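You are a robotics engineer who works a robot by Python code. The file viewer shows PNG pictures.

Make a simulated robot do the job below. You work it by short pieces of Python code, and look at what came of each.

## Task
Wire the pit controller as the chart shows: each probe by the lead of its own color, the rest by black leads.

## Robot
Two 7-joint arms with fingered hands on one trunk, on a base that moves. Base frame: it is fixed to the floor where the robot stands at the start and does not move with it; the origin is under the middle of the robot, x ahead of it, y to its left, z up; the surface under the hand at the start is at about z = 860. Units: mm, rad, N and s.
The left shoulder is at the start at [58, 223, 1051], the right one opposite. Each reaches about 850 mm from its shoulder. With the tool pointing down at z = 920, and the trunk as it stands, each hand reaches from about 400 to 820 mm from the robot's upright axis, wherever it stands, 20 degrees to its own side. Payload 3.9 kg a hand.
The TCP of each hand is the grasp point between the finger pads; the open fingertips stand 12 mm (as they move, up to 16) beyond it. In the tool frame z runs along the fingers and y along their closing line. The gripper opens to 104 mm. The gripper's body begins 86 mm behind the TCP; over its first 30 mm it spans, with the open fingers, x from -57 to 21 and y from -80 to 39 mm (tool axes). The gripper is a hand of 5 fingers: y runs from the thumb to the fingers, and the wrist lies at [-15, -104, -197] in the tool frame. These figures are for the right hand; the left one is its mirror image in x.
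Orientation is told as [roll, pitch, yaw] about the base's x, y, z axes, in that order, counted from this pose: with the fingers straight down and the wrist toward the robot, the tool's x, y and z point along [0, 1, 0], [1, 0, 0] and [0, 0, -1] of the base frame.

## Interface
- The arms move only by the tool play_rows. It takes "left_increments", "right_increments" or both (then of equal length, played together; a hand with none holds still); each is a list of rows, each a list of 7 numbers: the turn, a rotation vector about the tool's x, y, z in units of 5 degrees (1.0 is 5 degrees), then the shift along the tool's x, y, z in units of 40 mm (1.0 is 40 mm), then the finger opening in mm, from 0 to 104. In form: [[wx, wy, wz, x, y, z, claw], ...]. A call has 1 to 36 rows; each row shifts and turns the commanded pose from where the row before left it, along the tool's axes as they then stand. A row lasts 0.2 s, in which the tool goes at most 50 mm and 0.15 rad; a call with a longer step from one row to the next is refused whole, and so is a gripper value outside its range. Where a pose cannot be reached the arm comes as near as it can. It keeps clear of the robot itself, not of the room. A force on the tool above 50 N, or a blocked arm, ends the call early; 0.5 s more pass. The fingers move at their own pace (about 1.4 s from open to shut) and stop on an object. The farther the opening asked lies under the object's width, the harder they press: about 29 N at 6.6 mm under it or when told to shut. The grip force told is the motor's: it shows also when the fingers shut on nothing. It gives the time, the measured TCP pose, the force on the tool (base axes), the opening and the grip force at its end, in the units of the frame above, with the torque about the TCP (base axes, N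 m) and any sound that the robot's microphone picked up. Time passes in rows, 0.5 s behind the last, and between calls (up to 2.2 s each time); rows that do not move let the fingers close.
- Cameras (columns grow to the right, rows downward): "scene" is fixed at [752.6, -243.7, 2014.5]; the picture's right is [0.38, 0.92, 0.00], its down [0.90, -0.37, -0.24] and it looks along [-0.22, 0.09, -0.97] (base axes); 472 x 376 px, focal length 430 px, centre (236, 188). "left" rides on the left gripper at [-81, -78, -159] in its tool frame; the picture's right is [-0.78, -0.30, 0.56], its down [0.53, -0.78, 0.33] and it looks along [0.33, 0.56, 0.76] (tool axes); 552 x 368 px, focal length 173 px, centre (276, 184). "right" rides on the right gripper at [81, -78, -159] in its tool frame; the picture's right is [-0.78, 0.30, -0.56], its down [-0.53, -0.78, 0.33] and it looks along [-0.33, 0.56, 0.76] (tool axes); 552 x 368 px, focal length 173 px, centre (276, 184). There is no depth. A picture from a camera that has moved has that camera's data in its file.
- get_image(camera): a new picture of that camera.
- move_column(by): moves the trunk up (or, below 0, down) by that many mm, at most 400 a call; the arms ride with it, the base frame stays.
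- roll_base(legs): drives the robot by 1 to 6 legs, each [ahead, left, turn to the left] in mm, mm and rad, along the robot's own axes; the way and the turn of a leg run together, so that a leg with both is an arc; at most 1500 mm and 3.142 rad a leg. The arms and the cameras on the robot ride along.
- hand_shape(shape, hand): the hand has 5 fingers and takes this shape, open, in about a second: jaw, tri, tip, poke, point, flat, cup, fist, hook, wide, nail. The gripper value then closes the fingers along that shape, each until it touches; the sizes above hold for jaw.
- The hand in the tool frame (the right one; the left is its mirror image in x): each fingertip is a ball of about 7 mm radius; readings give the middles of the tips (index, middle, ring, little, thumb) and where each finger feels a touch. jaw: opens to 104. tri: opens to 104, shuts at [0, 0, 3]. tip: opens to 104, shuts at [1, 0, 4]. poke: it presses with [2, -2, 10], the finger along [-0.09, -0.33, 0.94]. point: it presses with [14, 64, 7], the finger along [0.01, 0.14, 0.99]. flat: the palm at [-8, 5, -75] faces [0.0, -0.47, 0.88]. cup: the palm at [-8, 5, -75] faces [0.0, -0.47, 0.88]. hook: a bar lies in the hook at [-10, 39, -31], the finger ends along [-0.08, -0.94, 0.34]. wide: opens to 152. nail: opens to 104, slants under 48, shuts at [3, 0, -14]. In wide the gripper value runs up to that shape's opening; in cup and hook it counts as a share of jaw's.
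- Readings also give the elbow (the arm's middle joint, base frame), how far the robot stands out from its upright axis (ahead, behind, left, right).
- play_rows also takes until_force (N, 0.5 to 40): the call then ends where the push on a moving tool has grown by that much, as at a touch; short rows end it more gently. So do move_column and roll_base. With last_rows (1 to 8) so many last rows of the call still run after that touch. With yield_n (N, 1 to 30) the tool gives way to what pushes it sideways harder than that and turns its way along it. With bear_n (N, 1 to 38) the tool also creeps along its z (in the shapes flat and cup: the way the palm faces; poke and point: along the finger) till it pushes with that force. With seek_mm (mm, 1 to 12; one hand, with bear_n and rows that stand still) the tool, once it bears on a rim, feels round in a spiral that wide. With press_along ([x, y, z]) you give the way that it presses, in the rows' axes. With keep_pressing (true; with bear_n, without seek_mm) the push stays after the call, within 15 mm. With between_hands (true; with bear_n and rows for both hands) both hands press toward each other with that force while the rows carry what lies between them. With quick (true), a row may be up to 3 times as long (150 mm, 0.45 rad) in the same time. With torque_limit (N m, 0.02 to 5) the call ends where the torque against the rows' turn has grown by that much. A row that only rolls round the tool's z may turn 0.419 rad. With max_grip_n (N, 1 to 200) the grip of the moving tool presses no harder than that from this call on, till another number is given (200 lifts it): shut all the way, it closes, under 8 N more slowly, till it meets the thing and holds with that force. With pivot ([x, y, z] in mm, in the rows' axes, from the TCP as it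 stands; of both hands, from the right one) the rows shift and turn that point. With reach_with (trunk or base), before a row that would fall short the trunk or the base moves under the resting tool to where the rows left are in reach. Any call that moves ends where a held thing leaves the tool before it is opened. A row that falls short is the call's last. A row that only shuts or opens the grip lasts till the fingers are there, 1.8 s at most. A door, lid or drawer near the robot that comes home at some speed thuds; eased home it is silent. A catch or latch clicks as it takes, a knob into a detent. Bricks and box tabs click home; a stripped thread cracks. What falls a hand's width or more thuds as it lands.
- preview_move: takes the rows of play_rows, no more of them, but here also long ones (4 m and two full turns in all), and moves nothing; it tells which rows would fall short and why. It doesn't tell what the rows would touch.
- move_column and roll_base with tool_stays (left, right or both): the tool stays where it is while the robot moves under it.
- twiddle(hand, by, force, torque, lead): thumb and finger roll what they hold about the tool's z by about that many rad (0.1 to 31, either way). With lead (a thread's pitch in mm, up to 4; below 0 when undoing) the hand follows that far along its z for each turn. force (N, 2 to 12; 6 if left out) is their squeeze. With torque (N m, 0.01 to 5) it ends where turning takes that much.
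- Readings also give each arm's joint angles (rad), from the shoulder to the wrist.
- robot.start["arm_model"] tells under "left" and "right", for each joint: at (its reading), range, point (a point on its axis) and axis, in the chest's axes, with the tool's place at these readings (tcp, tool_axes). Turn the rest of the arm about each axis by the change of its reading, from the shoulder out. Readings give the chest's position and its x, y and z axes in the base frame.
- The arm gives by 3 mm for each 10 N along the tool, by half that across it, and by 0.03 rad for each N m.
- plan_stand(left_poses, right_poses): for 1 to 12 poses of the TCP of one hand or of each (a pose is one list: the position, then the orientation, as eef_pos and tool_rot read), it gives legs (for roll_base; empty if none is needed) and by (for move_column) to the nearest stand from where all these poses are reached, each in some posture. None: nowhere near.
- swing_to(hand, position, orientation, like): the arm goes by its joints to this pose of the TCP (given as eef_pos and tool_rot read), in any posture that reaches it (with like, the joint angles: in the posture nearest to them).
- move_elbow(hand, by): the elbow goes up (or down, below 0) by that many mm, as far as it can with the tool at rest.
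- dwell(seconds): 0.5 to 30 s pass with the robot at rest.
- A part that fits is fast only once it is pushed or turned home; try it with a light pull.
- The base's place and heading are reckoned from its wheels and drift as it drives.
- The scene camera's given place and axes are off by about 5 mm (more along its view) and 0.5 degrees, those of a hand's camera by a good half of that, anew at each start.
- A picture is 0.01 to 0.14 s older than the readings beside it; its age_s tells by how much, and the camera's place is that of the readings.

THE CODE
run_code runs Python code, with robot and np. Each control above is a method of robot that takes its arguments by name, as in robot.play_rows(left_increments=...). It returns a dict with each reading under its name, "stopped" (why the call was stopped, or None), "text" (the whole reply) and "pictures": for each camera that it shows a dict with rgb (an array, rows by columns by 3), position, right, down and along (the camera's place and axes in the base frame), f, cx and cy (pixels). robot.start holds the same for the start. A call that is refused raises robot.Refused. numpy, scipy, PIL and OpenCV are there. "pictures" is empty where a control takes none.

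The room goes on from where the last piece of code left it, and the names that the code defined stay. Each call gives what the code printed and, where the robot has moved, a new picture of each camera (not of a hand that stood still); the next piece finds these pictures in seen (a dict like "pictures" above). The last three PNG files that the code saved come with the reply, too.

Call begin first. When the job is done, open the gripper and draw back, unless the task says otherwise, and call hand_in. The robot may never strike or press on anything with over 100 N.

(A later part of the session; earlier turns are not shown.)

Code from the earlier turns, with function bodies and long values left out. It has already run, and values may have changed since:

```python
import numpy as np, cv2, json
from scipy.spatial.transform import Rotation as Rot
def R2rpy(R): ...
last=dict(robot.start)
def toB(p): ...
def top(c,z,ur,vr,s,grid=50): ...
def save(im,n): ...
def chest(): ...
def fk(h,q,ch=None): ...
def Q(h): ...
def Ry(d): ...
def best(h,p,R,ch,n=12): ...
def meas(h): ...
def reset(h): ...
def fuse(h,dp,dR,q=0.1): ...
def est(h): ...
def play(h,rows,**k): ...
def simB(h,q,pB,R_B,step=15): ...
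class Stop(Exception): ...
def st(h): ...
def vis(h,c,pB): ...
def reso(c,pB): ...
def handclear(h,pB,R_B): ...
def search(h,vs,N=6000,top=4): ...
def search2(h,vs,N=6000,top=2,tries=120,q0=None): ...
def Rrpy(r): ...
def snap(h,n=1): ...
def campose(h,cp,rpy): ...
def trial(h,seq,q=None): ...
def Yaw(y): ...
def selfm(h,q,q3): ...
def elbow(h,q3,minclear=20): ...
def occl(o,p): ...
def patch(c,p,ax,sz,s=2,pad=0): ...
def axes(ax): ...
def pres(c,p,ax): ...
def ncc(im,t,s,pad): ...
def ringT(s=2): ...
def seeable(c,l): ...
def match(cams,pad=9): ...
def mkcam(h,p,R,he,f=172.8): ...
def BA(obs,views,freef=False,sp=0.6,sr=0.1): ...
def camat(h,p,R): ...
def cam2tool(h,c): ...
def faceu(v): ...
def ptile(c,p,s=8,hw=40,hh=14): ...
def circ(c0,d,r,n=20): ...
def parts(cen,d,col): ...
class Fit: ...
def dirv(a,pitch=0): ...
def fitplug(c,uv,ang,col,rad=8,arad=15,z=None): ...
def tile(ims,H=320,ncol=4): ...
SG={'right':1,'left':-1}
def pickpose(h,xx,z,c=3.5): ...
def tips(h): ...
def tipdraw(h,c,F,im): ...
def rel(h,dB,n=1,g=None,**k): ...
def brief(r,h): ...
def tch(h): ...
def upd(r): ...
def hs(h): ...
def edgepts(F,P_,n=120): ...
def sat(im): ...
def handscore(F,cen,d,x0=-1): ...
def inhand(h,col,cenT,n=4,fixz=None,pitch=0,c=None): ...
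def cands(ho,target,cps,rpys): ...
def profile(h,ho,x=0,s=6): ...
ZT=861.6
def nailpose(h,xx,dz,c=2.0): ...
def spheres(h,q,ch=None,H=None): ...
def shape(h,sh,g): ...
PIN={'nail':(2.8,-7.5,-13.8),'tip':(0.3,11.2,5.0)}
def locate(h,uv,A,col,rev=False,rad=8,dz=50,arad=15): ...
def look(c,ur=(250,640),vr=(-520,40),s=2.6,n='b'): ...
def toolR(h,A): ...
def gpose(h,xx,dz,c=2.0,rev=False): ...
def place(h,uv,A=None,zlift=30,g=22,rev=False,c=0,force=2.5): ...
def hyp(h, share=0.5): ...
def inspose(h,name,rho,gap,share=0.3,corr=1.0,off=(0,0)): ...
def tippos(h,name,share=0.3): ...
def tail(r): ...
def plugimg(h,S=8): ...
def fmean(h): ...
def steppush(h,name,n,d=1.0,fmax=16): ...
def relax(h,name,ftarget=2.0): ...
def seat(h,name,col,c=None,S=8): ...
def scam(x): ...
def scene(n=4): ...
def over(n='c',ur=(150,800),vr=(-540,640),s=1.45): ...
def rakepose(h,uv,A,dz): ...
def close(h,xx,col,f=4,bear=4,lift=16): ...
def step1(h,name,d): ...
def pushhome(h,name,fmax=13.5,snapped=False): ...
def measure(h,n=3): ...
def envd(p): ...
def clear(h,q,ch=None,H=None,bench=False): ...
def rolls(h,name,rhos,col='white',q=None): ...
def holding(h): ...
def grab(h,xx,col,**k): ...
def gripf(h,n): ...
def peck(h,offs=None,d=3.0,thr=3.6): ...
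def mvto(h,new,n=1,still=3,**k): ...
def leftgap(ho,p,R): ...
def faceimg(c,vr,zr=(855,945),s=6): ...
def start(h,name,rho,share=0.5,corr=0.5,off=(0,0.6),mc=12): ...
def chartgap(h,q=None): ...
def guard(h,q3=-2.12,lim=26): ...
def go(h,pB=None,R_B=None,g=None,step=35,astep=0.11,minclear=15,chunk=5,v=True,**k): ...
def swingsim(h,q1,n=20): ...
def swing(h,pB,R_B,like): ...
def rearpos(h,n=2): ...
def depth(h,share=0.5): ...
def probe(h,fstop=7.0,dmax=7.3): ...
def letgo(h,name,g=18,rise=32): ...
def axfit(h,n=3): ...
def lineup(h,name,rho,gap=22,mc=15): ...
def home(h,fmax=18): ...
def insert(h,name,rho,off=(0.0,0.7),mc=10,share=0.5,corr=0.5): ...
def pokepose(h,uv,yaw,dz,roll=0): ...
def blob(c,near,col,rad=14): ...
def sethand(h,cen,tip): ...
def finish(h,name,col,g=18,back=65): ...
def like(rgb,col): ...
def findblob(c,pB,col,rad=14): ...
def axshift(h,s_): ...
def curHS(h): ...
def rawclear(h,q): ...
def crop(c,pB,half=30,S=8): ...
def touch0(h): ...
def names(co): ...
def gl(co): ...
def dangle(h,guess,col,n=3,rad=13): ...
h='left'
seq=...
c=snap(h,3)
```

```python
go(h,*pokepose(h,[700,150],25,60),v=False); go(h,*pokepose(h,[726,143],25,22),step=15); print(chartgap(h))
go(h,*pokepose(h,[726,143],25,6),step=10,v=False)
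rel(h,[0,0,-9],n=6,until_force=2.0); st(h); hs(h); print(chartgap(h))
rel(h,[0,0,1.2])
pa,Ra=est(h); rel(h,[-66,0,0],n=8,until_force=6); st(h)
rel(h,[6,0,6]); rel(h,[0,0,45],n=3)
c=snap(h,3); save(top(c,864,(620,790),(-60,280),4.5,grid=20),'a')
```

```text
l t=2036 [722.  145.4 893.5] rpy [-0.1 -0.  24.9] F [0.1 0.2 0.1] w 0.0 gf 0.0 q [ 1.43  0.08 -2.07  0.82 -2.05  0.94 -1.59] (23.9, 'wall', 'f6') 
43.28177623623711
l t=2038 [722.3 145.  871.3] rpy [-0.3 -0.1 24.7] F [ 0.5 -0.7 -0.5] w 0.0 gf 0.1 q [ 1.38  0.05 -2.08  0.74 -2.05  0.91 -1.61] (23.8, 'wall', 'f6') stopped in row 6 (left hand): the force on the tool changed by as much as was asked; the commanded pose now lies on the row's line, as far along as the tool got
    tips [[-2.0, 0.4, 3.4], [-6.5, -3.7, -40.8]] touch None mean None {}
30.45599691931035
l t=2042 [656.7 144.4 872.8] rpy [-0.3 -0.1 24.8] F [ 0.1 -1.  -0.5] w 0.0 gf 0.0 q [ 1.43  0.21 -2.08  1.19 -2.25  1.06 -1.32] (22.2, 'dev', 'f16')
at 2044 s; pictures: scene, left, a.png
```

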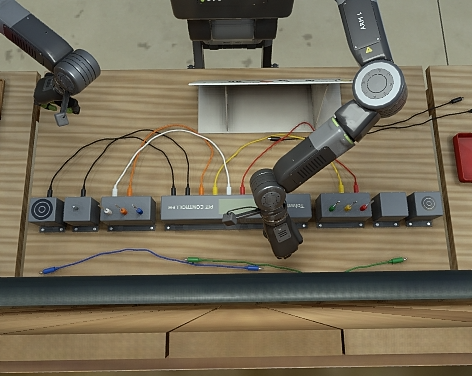

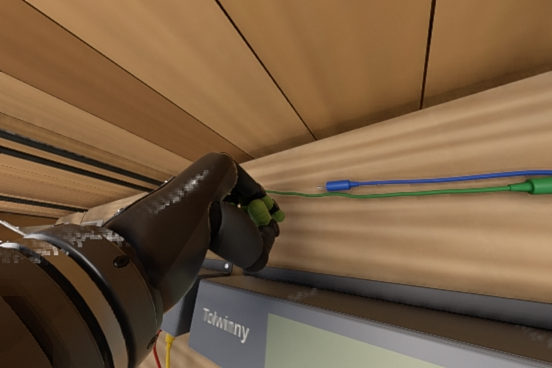

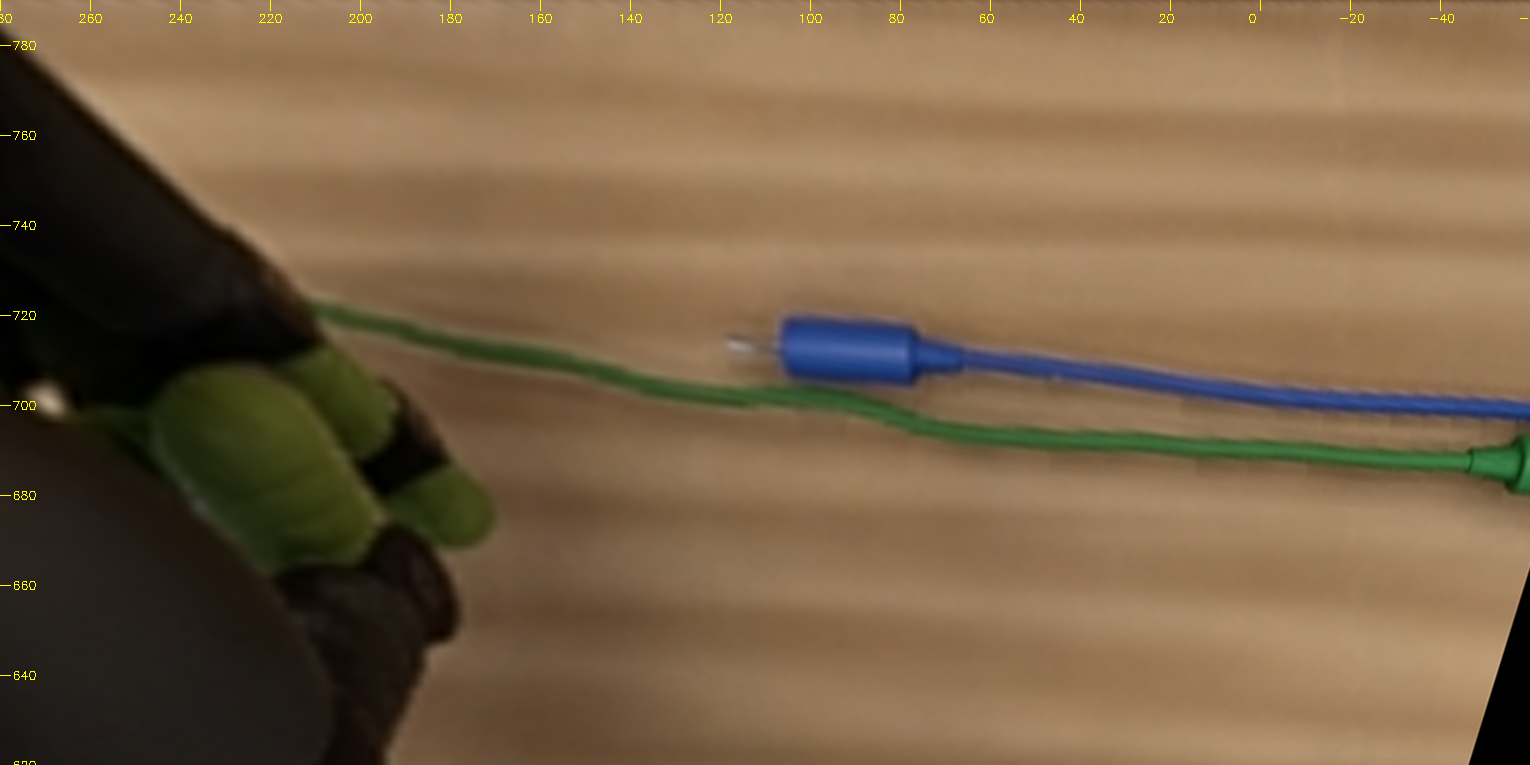

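```python
go(h,*pokepose(h,[715,143],25,25),step=15,v=False); go(h,*pokepose(h,[722,143],25,5),step=10,v=False)
rel(h,[0,0,-9],n=6,until_force=2.0); st(h); print(chartgap(h))
play(h,[[0,0,0,0,0,0,0]]*3,bear_n=3,press_along=[0,0,1]); st(h)
rel(h,[-62,0,0],n=10,bear_n=3,press_along=[0,0,1]); st(h)
c=snap(h,2); save(top(c,864,(620,790),(-60,280),4.5,grid=20),'b')
rel(h,[5,0,8]); rel(h,[0,0,45],n=3)
c=snap(h,3); save(top(c,864,(620,790),(-60,280),4.5,grid=20),'a')
```

```text
l t=2048 [718.5 146.1 872.2] rpy [ 0.4  0.  25.2] F [ 0.5 -0.  -0.6] w 0.0 gf 0.1 q [ 1.36  0.06 -2.02  0.76 -2.11  0.95 -1.61] (26.7, 'wall', 'f6') stopped in row 6 (left hand): the force on the tool changed by as much as was asked; the commanded pose now lies on the row's line, as far along as the tool got
28.211214809399976
l t=2050 [718.3 146.6 870.9] rpy [ 0.4 -0.1 25.2] F [ 0.4 -0.   1.7] w 0.0 gf 0.0 q [ 1.36  0.06 -2.02  0.75 -2.11  0.94 -1.61] (25.0, 'table', 'f0') 
l t=2052 [656.9 145.8 869.9] rpy [ 0.4 -0.2 25.2] F [0.5 0.5 4. ] w 0.0 gf 0.0 q [ 1.43  0.2  -2.08  1.18 -2.25  1.07 -1.32] (23.7, 'dev', 'f16')
at 2055 s; pictures: scene, b.png, a.png
```

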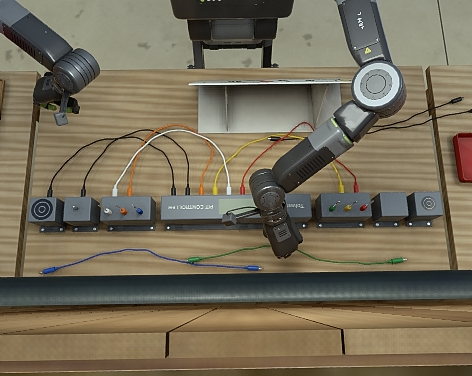

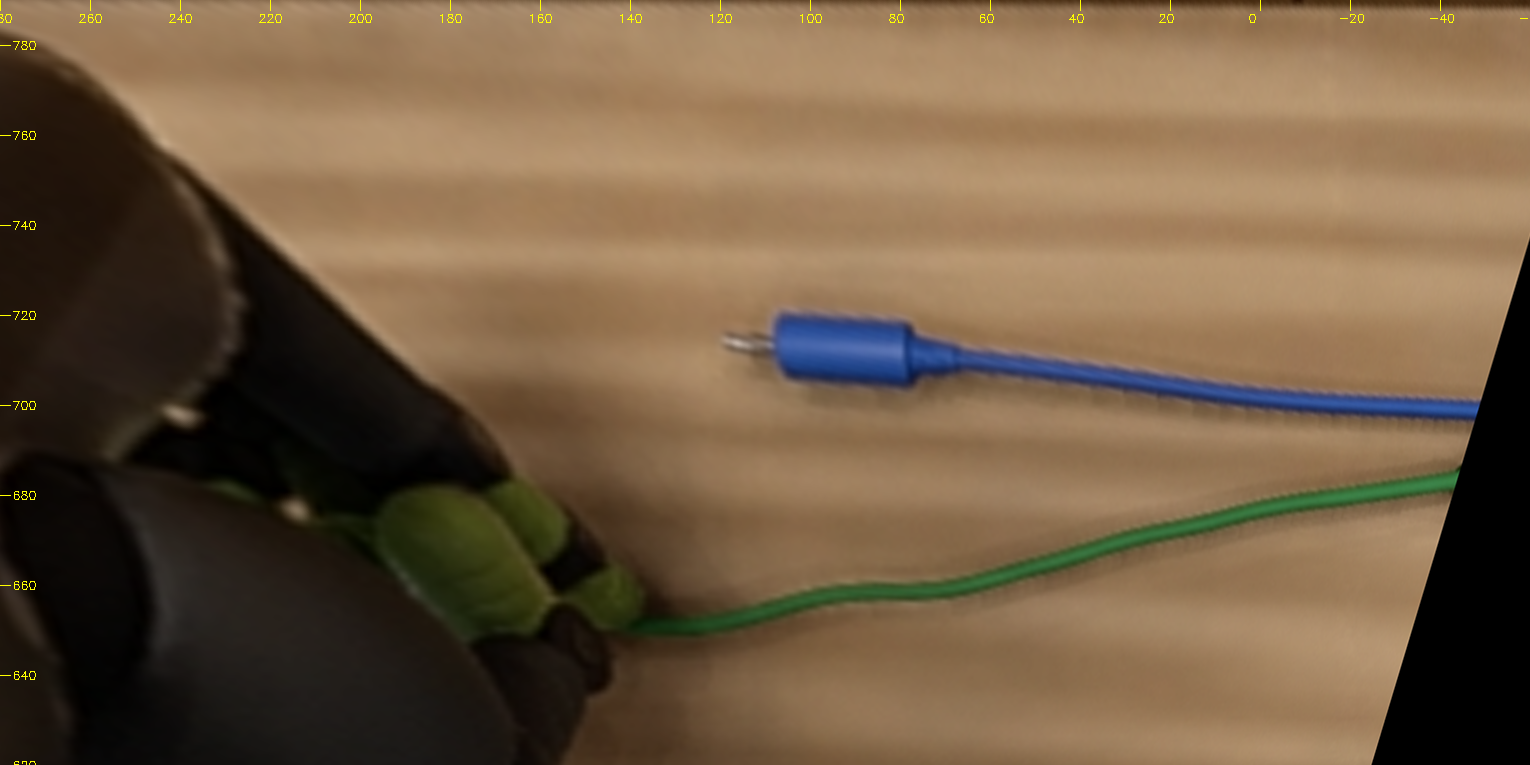

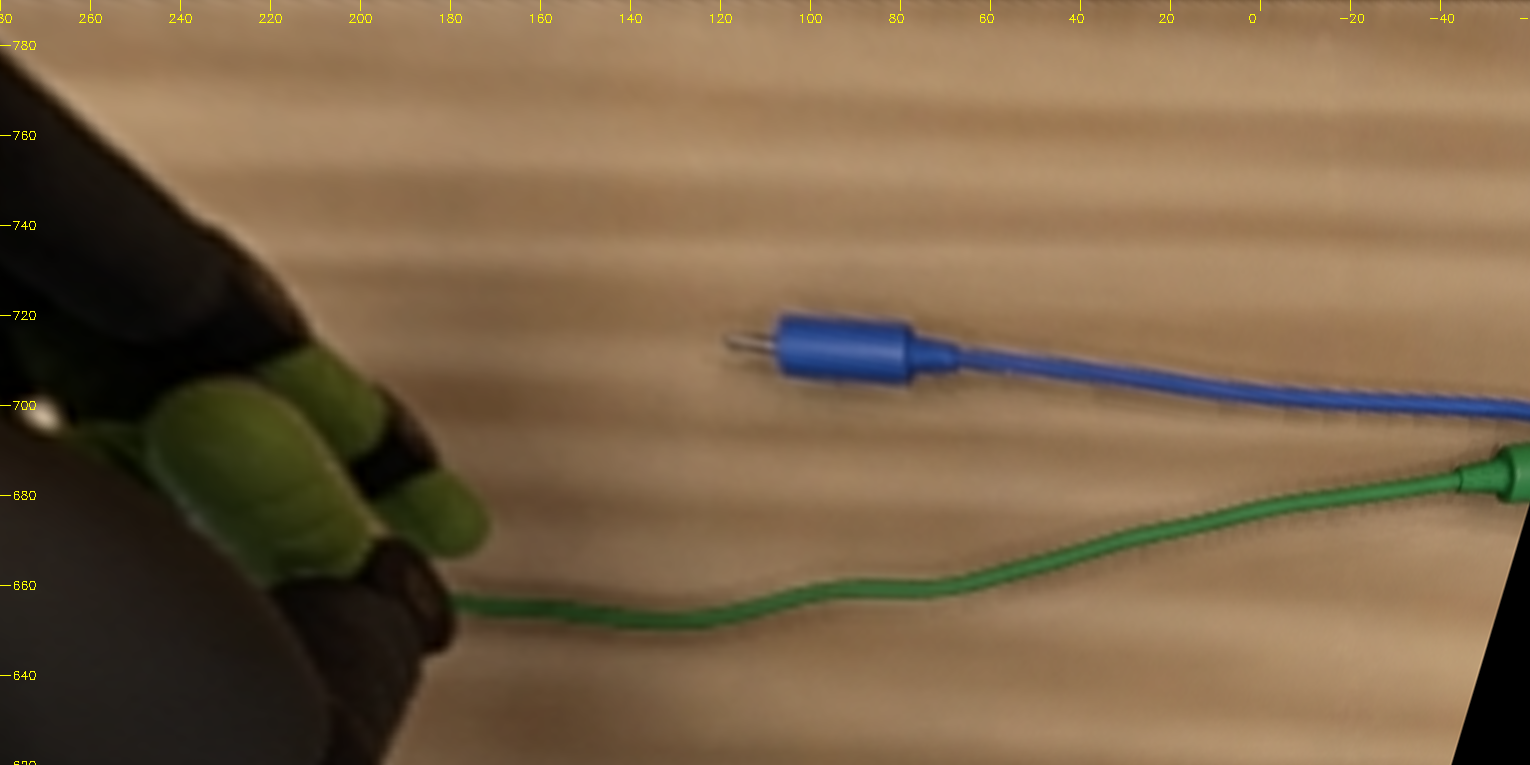

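```python
go(h,[650,150,1050],Yaw(35),v=False); go(h,[470,190,1090],Yaw(60),v=False); go(h,[440,450,1090],Yaw(95))
shape(h,'nail',22)
h='right'; reset(h)
seq=[([400,-330,1120],Yaw(-70)),([480,-120,1150],Yaw(-30)),([640,40,1060],Yaw(-5)),gpose(h,np.r_[712,92,85],50,18),gpose(h,np.r_[712,92,85],0,3),([700,60,1000],Yaw(-5)),([680,-30,1200],Ry(-25)@Yaw(-5)),([680,-70,1400],Ry(-45)@Yaw(-5)),([660,-20,1500],Ry(-50)@Yaw(-5)),([480,100,1500],Ry(-25)@Yaw(-5)),([475,235,1470],Ry(-25)@Yaw(-5)),([475,235,1380],Ry(-25)@Yaw(-5))]
q=trial(h,seq)
```

```text
l t=2061 [ 441.1  450.7 1089.8] rpy [-0.2  0.1 95. ] F [0.2 0.5 0.6] w 0.0 gf 0.1 q [ 2.11  1.09 -2.2   2.04 -1.8   1.85 -0.64] (102.0, 'chart', 'f13') 
r [ 400 -330 1120] [  0.   0. -70.] True (181.6, 'chart', 'wrist') 0.06 [ 2.11  1.28 -2.02  2.32 -1.95  1.9  -1.  ] sees [-119] [-459] res 0.19
r [ 480 -120 1150] [  0.   0. -30.] True (141.1, 'chart', 'f15') 0.13 [ 2.04  0.71 -1.86  2.17 -1.87  1.63 -1.2 ] sees [142] [-240] res 0.14
r [ 640   40 1060] [ 0.  0. -5.] True (96.6, 'wall', 'f4') 0.4 [ 1.74  0.22 -1.89  1.41 -2.02  1.16 -1.7 ] sees [216] [-459] res 0.14
r [710.  71. 904.] [ 0.  0. -5.] True (26.5, 'wall', 'f4') 0.29 [ 1.37 -0.11 -1.95  0.66 -2.06  0.85 -1.93] sees [] [] res 0.00
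r [711.  86. 854.] [ 0.  0. -5.] False (-19.4, 'chart', 'elbow') 0.05 [ 1.19 -0.35 -1.9   0.13 -1.97  0.71 -2.21] sees [] [] res 0.00
r [ 700   60 1000] [ 0.  0. -5.] True (27.6, 'wall', 'f4') 0.21 [ 1.58  0.04 -1.91  0.98 -2.01  1.01 -1.87] sees [] [] res 0.00
r [ 680  -30 1200] [  2. -25.  -6.] True (41.8, 'wall', 'f4') 0.5 [ 1.96  0.45 -1.92  1.67 -2.36  1.14 -1.52] sees [] [] res 0.00
r [ 680  -70 1400] [  5. -45.  -7.] True (80.3, 'wall', 'f2') 0.43 [ 2.21  0.57 -1.84  1.7  -2.43  1.13 -1.61] sees [] [] res 0.00
r [ 660  -20 1500] [  6. -50.  -8.] True (101.3, 'wall', 'f1') 0.45 [ 2.33  0.42 -1.76  1.56 -2.33  1.18 -1.69] sees [] [] res 0.00
r [ 480  100 1500] [  2. -25.  -6.] True (137.9, 'wall', 'f1') 0.37 [ 2.53  0.13 -1.52  1.45 -1.7   1.64 -1.76] sees [374] [-459] res 0.14
r [ 475  235 1470] [  2. -25.  -6.] True (239.2, 'chart', 'upper') 0.12 [ 2.52 -0.28 -1.54  1.08 -1.72  1.61 -1.72] sees [461] [-459] res 0.15
r [ 475  235 1380] [  2. -25.  -6.] True (233.3, 'chart', 'upper') 0.14 [ 2.43 -0.24 -1.62  1.36 -1.78  1.58 -1.46] sees [461] [-459] res 0.18
at 2064 s; pictures: scene, left
```

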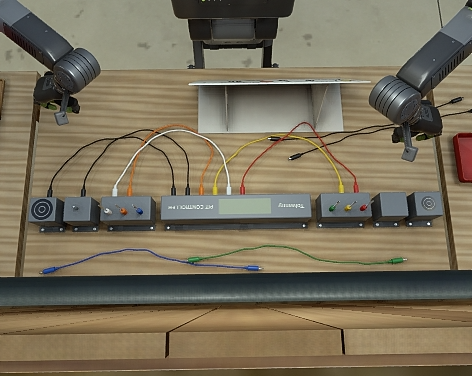

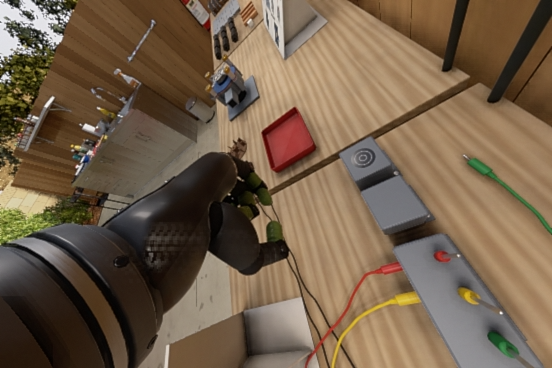

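```python
ch=chest(); print([toB(ch[0]).round() if np.ndim(ch[0])==1 else ch[0]], ch[1] if len(ch)>1 else '')
for uv in ((712,92),(700,80),(690,60),(680,40)):
    for A in (85,):
        print(uv,A,best('right',*gpose('right',np.r_[uv,A],0,3),ch,n=16))
print('left rev',best('left',*gpose('left',np.r_[712,92,85],0,0,rev=True),ch,n=16))
print('right rev BR',best('right',*gpose('right',np.r_[706,-450,-75],0,0,rev=True),ch,n=16))
for hh in ('left','right'): print(hh,toB(fk(hh,Q(hh))[2][0]).round(),toB(fk(hh,Q(hh))[2][1]).round())
```

```text
[array([  36.,   51., 1279.])] [[ 0.93  0.37  0.  ]
 [-0.37  0.93 -0.  ]
 [-0.    0.    1.  ]]
(712, 92) 85 None
(700, 80) 85 None
(690, 60) 85 None
(680, 40) 85 None
left rev (64, array([ 1.56,  0.65, -2.35,  1.41, -2.4 ,  0.65, -1.39]), (24.5, 'table', 'f0'))
right rev BR None
left [  74.  206. 1279.] [  74.  275. 1279.]
right [  73. -101. 1280.] [  72. -171. 1280.]
at 2064 s; pictures: none, as the robot has not moved
```

```python
print(best('right',*est('right'),ch,n=16))
for uv in ((712,92),(700,80),(690,60),(680,40),(660,30)):
    q=Q('right')
    for p_,R_ in [([400,-330,1120],Yaw(-70)),([480,-120,1150],Yaw(-30)),([640,40,1060],Yaw(-5)),gpose('right',np.r_[uv,85],50,18)]: q=simB('right',q,np.array(p_,float),R_,step=25)[0][-1]
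    for q3 in (None,-2.2,-2.4):
        q2=q if q3 is None else selfm('right',q,q3)[-1]
        qs,ok,cl,mg=simB('right',q2,*gpose('right',np.r_[uv,85],0,3)); print(uv,q3,ok,cl,round(mg,2),qs[-1])
```

```text
(56, array([ 1.77,  0.85, -2.03,  2.15, -1.92,  1.82, -0.48]), (183.2, 'chart', 'wrist'))
(712, 92) None False (-19.4, 'chart', 'elbow') 0.05 [ 1.19 -0.35 -1.9   0.13 -1.98  0.71 -2.21]
(712, 92) -2.2 False (-19.4, 'chart', 'elbow') 0.04 [ 1.2  -0.36 -2.13  0.13 -1.75  0.69 -2.2 ]
(712, 92) -2.4 False (-19.5, 'chart', 'elbow') 0.03 [ 1.21 -0.37 -2.32  0.13 -1.55  0.68 -2.2 ]
(700, 80) None True (24.5, 'table', 'f0') 0.24 [ 1.27 -0.16 -1.98  0.55 -2.1   0.78 -1.92]
(700, 80) -2.2 True (24.5, 'table', 'f0') 0.21 [ 1.32 -0.19 -2.2   0.55 -1.9   0.72 -1.87]
(700, 80) -2.4 True (24.5, 'table', 'f0') 0.16 [ 1.36 -0.23 -2.4   0.55 -1.71  0.66 -1.85]
(690, 60) None True (24.5, 'table', 'f0') 0.35 [ 1.31 -0.05 -2.    0.74 -2.16  0.8  -1.8 ]
(690, 60) -2.2 True (24.5, 'table', 'f0') 0.31 [ 1.37 -0.09 -2.21  0.74 -2.    0.73 -1.74]
(690, 60) -2.4 True (24.5, 'table', 'f0') 0.16 [ 1.43 -0.15 -2.4   0.74 -1.83  0.65 -1.7 ]
(680, 40) None True (24.5, 'table', 'f0') 0.43 [ 1.33  0.03 -2.02  0.89 -2.22  0.82 -1.72]
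(680, 40) -2.2 True (24.5, 'table', 'f0') 0.35 [ 1.41 -0.01 -2.22  0.89 -2.07  0.74 -1.64]
(680, 40) -2.4 True (24.5, 'table', 'f0') 0.15 [ 1.48 -0.08 -2.42  0.89 -1.93  0.65 -1.58]
(660, 30) None True (11.2, 'dev', 'f20') 0.5 [ 1.36  0.1  -2.04  1.05 -2.28  0.86 -1.61]
(660, 30) -2.2 True (11.2, 'dev', 'f20') 0.35 [ 1.44  0.05 -2.22  1.05 -2.17  0.78 -1.53]
(660, 30) -2.4 True (11.2, 'dev', 'f20') 0.15 [ 1.52 -0.02 -2.42  1.05 -2.05  0.68 -1.44]
at 2064 s; pictures: none, as the robot has not moved
```

```python
def tpose(h,xx,dz,c,tilt,dyaw=0,rev=False):
    x0,zb,zc=PIN[last[h+'_shape']]; A=xx[2]+(180 if rev else 0); R=toolR(h,A+dyaw); ax=R[:,0]
    R=Rot.from_rotvec(-ax*np.radians(tilt)).as_matrix()@R
    piv=np.r_[xx[:2]-c*dirv(xx[2])[:2],ZT+zb-zc+dz]
    return piv-R@np.array([SG[h]*x0,0,zc]),R
q=Q('right')
for p_,R_ in [([400,-330,1120],Yaw(-70)),([480,-120,1150],Yaw(-30)),([640,40,1060],Yaw(-5)),gpose('right',np.r_[712,92,85],50,18)]: q=simB('right',q,np.array(p_,float),R_,step=25)[0][-1]
for tilt,dy in ((3.5,0),(3.5,5),(5,5),(6,8)):
    p_,R_=tpose('right',np.r_[712,92,85],0,3,tilt,dy)
    qs,ok,cl,mg=simB('right',q,p_,R_); print(tilt,dy,np.degrees(R2rpy(R_)).round(1),ok,cl,round(mg,2),qs[-1],round(chartgap('right',qs[-1])))
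q=trial('left',[([470,190,1090],Yaw(60)),([650,110,1050],Yaw(10)),gpose('left',np.r_[712,92,85],50,-18,True),gpose('left',np.r_[712,92,85],0,0,True),gpose('left',np.r_[688,55,85],0,0,True)])
```

```text
3.5 0 [-0.  -3.5 -5. ] True (1.2, 'chart', 'elbow') 0.15 [ 1.23 -0.25 -1.99  0.39 -2.12  0.72 -1.93] 1
3.5 5 [ 0.  -3.5  0. ] True (12.3, 'chart', 'elbow') 0.2 [ 1.24 -0.2  -1.99  0.45 -2.11  0.68 -1.99] 12
5 5 [ 0. -5.  0.] True (17.1, 'chart', 'elbow') 0.21 [ 1.25 -0.19 -2.01  0.5  -2.17  0.67 -1.91] 17
6 8 [ 0. -6.  3.] True (25.3, 'chart', 'elbow') 0.24 [ 1.26 -0.16 -2.02  0.55 -2.2   0.64 -1.91] 25
l [ 470  190 1090] [ 0.  0. 60.] True (82.9, 'chart', 'f13') 0.16 [ 1.97  0.41 -1.98  2.02 -1.69  1.75 -0.57] sees [374] [-8] res 0.07
l [ 650  110 1050] [ 0.  0. 10.] True (86.4, 'wall', 'f4') 0.31 [ 1.79  0.29 -2.01  1.44 -1.99  1.11 -1.63] sees [553] [-44] res 0.24
l [714. 113. 904.] [ 0.  0. -5.] True (24.0, 'wall', 'f4') 0.51 [ 1.46  0.16 -2.06  0.92 -1.98  0.67 -2.06] sees [] [] res 0.00
l [712.  95. 854.] [ 0.  0. -5.] True (21.4, 'chart', 'upper') 0.45 [ 1.34  0.05 -2.06  0.74 -1.99  0.61 -2.09] sees [] [] res 0.00
l [688.  58. 854.] [ 0.  0. -5.] True (24.1, 'chart', 'upper') 0.42 [ 1.36  0.02 -2.09  0.84 -2.09  0.66 -1.91] sees [] [] res 0.00
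at 2064 s; pictures: none, as the robot has not moved
```

```python
h='left'; reset(h)
go(h,[470,190,1090],Yaw(60),v=False); go(h,[650,110,1050],Yaw(10))
xx,im=locate(h,[712,92],85,'blue',rev=True); save(im,'a'); print(chartgap(h))
```

```text
l t=2070 [ 649.8  110.4 1051.6] rpy [-0.1 -0.2  9.9] F [ 0.1 -0.6 -0.3] w 21.6 gf 0.1 q [ 1.8   0.3  -2.01  1.47 -1.99  1.11 -1.62] (87.8, 'wall', 'f4') 
  plug [709.9  90.   86.6] score 0.61
56.1595424354914
at 2072 s; pictures: scene, left, a.png
```

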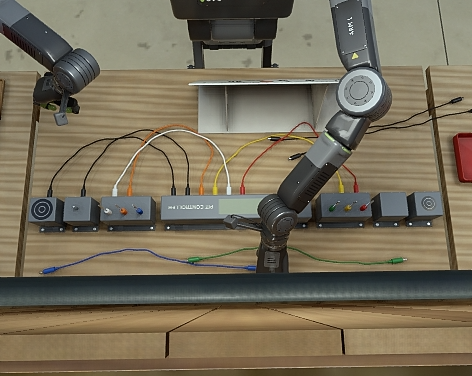

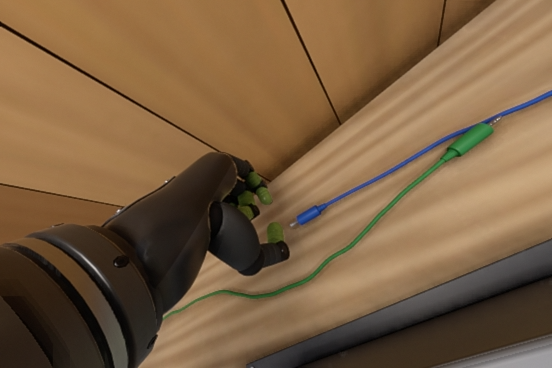

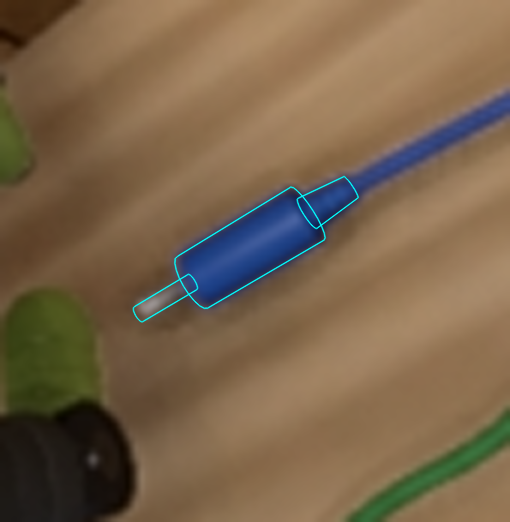

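```python
grab(h,xx,'blue',c=0,rev=True,mc=7); print(chartgap(h))
go(h,*gpose(h,np.r_[697,32,90],12,0,True),step=12)
place(h,[697,32],90,rev=True,zlift=45); print(chartgap(h))
c=snap(h,3); save(top(c,866,(600,790),(-200,140),4.5,grid=20),'a')
```

```text
l t=2076 [709.5  92.6 853.7] rpy [-0.   0.2 -3.7] F [-0.2 -0.2 -0.3] w 21.7 gf 0.1 q [ 1.36  0.06 -2.1   0.79 -2.01  0.62 -2.  ] (26.2, 'table', 'f0') stopped in row 6 (left hand): the force on the tool changed by as much as was asked; the commanded pose now lies on the row's line, as far along as the tool got
    tips [[-1.6, 18.3, -14.0], [-1.8, -18.7, -14.2]] touch None mean None {}
    tips [[-2.9, 10.5, -14.0], [-3.0, -12.5, -15.2]] touch [[-3.9, 7.6, -12.3], None, None, None, [-3.0, -6.9, -15.0]] mean [0.1 0.4 1.6] {}
l t=2079 [710.1  91.8 866.2] rpy [-0.1  0.  -3.2] F [-0.1  0.4  0.1] w 7.2 gf 4.4 q [ 1.39  0.07 -2.09  0.83 -2.02  0.64 -1.97] (29.0, 'wall', 'f4') 
    tips [[-3.4, 10.1, -12.4], [-3.0, -12.5, -15.2]] touch [[-2.6, 5.8, -12.2], None, None, None, [-2.7, -7.1, -15.0]] mean None {}
33.20551981769667
l t=2081 [696.8  34.9 866.1] rpy [ 0.1 -0.  -0. ] F [ 0.4 -0.3 -0.9] w 7.2 gf 4.9 q [ 1.35 -0.05 -2.05  0.76 -2.09  0.75 -1.87] (24.7, 'chart', 'upper') 
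   (elbow up 6)
l t=2084 [696.4  34.6 854.1] rpy [ 0.2 -0.  -0.1] F [ 0.7  0.6 -0.2] w 6.5 gf 5.0 q [ 1.28 -0.05 -1.93  0.72 -2.18  0.78 -1.92] (10.9, 'chart', 'upper') stopped in row 5 (left hand): the force on the tool changed by as much as was asked; the commanded pose now lies on the row's line, as far along as the tool got
    tips [[-2.3, 17.8, -13.1], [-2.5, -19.2, -15.2]] touch None mean None {}
26.82169255928659
at 2087 s; pictures: scene, left, a.png
```

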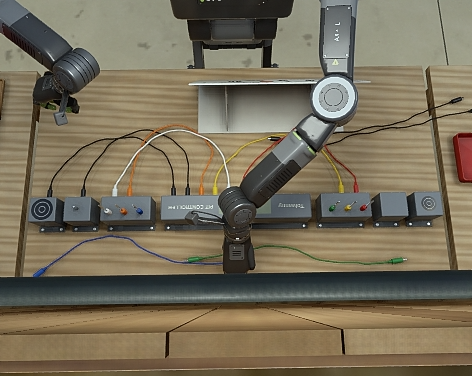

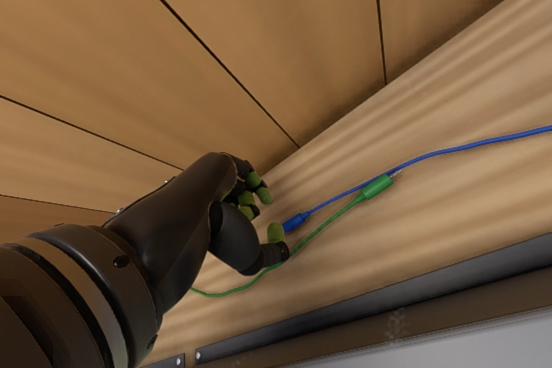

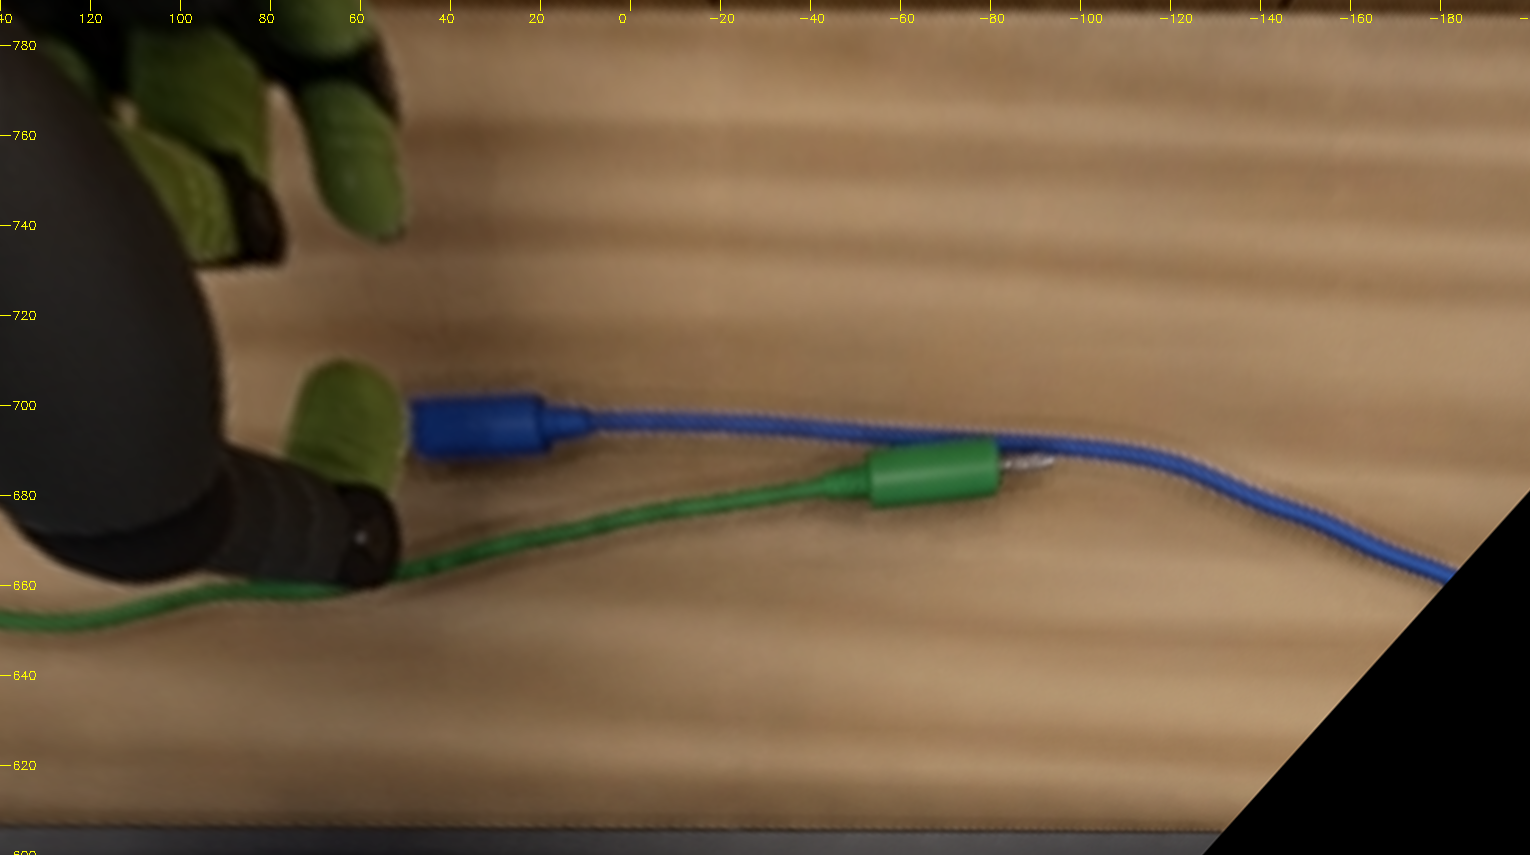

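```python
go(h,[670,70,1000],Yaw(5),v=False); go(h,[620,130,1070],Yaw(25),v=False); go(h,[470,200,1090],Yaw(60),v=False); go(h,[440,450,1090],Yaw(95))
h='right'; reset(h)
seq=[([400,-300,1100],Yaw(-70)),([480,-120,1150],Yaw(-30)),([630,0,1060],Yaw(-5))]
q=trial(h,seq+[gpose(h,np.r_[695,33,89],50,18),gpose(h,np.r_[695,33,89],0,3)]); print(chartgap(h,q))
for p_,R_ in seq: go(h,p_,R_,g=20,v=False)
xx,im=locate(h,[695,33],89,'blue'); save(im,'a'); st(h); over('c')
```

```text
(elbow up 33)
l t=2096 [ 440.8  450.7 1090.3] rpy [ 0.1 -0.2 95. ] F [ 0.1 -0.1  0.5] w 21.5 gf 0.1 q [ 2.13  1.08 -2.22  2.03 -1.78  1.86 -0.63] (104.8, 'chart', 'f13') 
r [ 400 -300 1100] [  0.   0. -70.] True (166.5, 'chart', 'wrist') 0.07 [ 2.06  1.19 -2.05  2.36 -1.93  1.88 -0.85] sees [-119] [-459] res 0.20
r [ 480 -120 1150] [  0.   0. -30.] True (139.4, 'chart', 'f16') 0.15 [ 2.05  0.71 -1.87  2.18 -1.86  1.62 -1.2 ] sees [142] [-240] res 0.14
r [ 630    0 1060] [ 0.  0. -5.] True (106.6, 'wall', 'f4') 0.39 [ 1.76  0.34 -1.91  1.54 -2.04  1.15 -1.68] sees [179] [-459] res 0.09
r [695.  12. 904.] [ 0.  0. -1.] True (42.3, 'wall', 'f4') 0.54 [ 1.44  0.14 -1.99  1.01 -2.14  0.82 -1.85] sees [] [] res 0.00
r [695.  27. 854.] [ 0.  0. -1.] True (24.5, 'table', 'f0') 0.44 [ 1.32  0.04 -2.01  0.83 -2.16  0.74 -1.86] sees [] [] res 0.00
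81.83537918682063
  plug [694.4  32.2  92.7] score 0.66
r t=2105 [694.3  11.5 905.3] rpy [ 0.1 -0.  -1. ] F [ 0.6 -0.3  0.8] w 21.0 gf 0.1 q [ 1.45  0.15 -1.98  1.04 -2.15  0.83 -1.83] (42.4, 'wall', 'f4')
at 2105 s; pictures: scene, right, left, a.png, c.png
```

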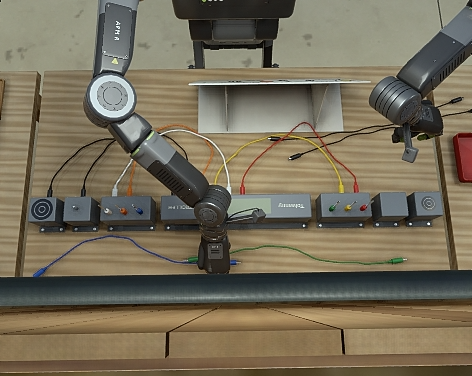

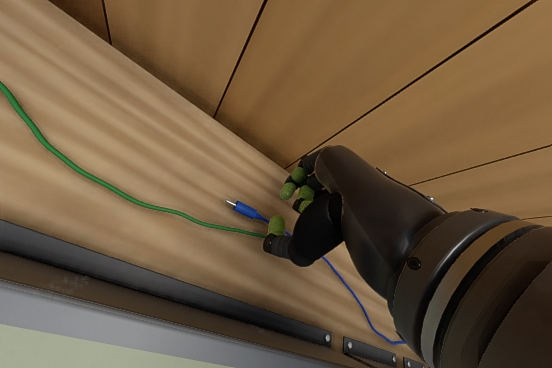

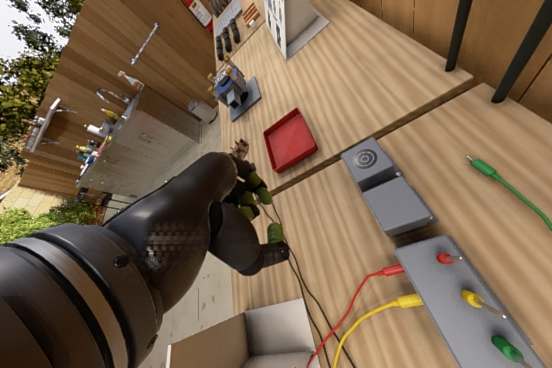

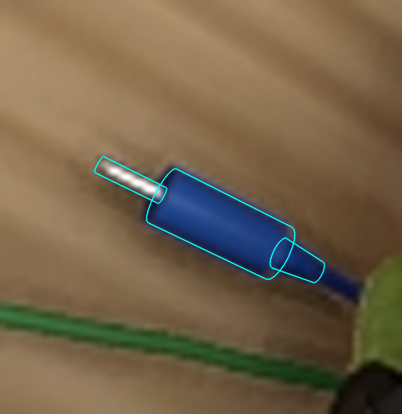

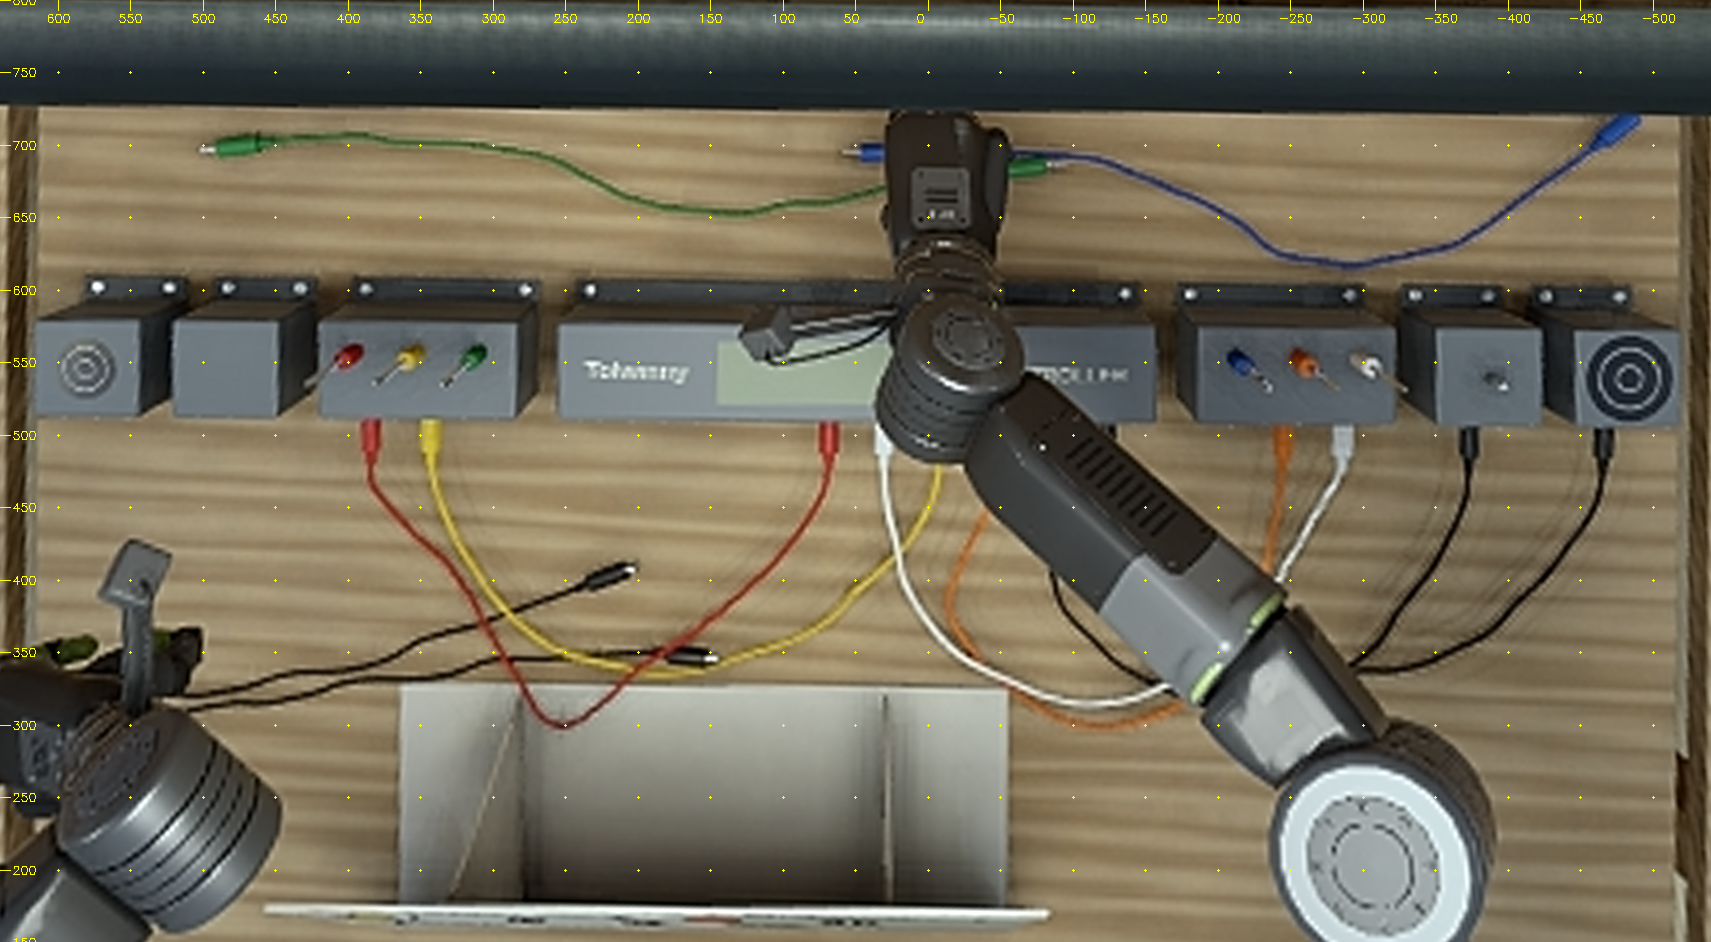

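```python
grab(h,xx,'blue',c=3,mc=7); gripf(h,12)
seq=[([700,40,1000],Ry(-5)@Yaw(0)),([700,30,1150],Ry(-22)@Yaw(0)),([695,10,1300],Ry(-38)@Yaw(-3)),([690,0,1420],Ry(-48)@Yaw(-5)),([680,10,1500],Ry(-50)@Yaw(-5))]
q=trial(h,seq)
for p_,R_ in seq[:3]: go(h,p_,R_,step=20)
hs(h); over('c')
```

```text
r t=2108 [697.4  29.1 855. ] rpy [-0.  -0.1  3. ] F [ 0.4 -0.3  0.1] w 20.5 gf 0.0 q [ 1.33  0.06 -2.    0.85 -2.16  0.7  -1.93] (27.4, 'table', 'f0') stopped in row 6 (right hand): the force on the tool changed by as much as was asked; the commanded pose now lies on the row's line, as far along as the tool got
    tips [[3.5, 18.0, -13.8], [2.2, -18.3, -15.0]] touch None mean None {}
    tips [[4.3, 9.3, -12.8], [2.2, -13.4, -14.9]] touch [[3.6, 3.8, -13.5], None, None, None, [3.4, -7.9, -13.5]] mean [-0.2 -0.1  1.4] {}
r t=2111 [696.6  29.2 867.8] rpy [ 0.  -0.3  3.1] F [0.9 0.9 0.5] w 5.9 gf 5.2 q [ 1.36  0.08 -2.    0.89 -2.15  0.73 -1.92] (39.9, 'table', 'f0') 
    tips [[4.3, 9.3, -12.8], [2.2, -13.4, -14.9]] touch [[2.4, 4.5, -12.1], None, None, None, [2.6, -7.5, -13.0]] mean None {}
r [ 700   40 1000] [ 0. -5.  0.] True (41.6, 'wall', 'f2') 0.5 [ 1.6   0.16 -1.95  1.17 -2.16  0.93 -1.79] sees [] [] res 0.00
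r [ 700   30 1150] [  0. -22.   0.] True (43.4, 'wall', 'f2') 0.5 [ 1.84  0.29 -1.91  1.5  -2.37  1.07 -1.59] sees [] [] res 0.00
r [ 695   10 1300] [  2. -38.  -4.] True (58.4, 'wall', 'f2') 0.39 [ 2.04  0.37 -1.85  1.63 -2.47  1.18 -1.52] sees [] [] res 0.00
r [ 690    0 1420] [  6. -48.  -7.] True (78.7, 'wall', 'f2') 0.39 [ 2.18  0.39 -1.79  1.59 -2.47  1.2  -1.56] sees [] [] res 0.00
r [ 680   10 1500] [  6. -50.  -8.] True (91.1, 'wall', 'f1') 0.42 [ 2.28  0.33 -1.73  1.45 -2.36  1.19 -1.7 ] sees [] [] res 0.00
r t=2114 [699.8  40.3 999.5] rpy [ 0.  -5.1 -0.2] F [-0.2 -0.4  0.2] w 5.6 gf 12.2 q [ 1.6   0.16 -1.94  1.18 -2.17  0.94 -1.77] (43.1, 'wall', 'f2') 
r t=2117 [ 699.4   30.3 1149.8] rpy [ -0.1 -21.9  -0. ] F [-0.5  0.5 -0.5] w 5.4 gf 11.9 q [ 1.84  0.29 -1.9   1.5  -2.36  1.09 -1.59] (57.5, 'wall', 'f2') 
r t=2120 [ 695.1    8.7 1299.1] rpy [  2.5 -37.9  -3.9] F [-0.2  0.7 -0.3] w 5.3 gf 12.0 q [ 2.03  0.38 -1.83  1.64 -2.48  1.19 -1.52] (77.8, 'wall', 'f2') 
    tips [[4.3, 9.3, -12.8], [2.8, -13.3, -14.9]] touch [[3.6, 3.7, -10.9], None, None, None, [3.0, -7.0, -13.8]] mean None {}
at 2120 s; pictures: scene, right, c.png
```

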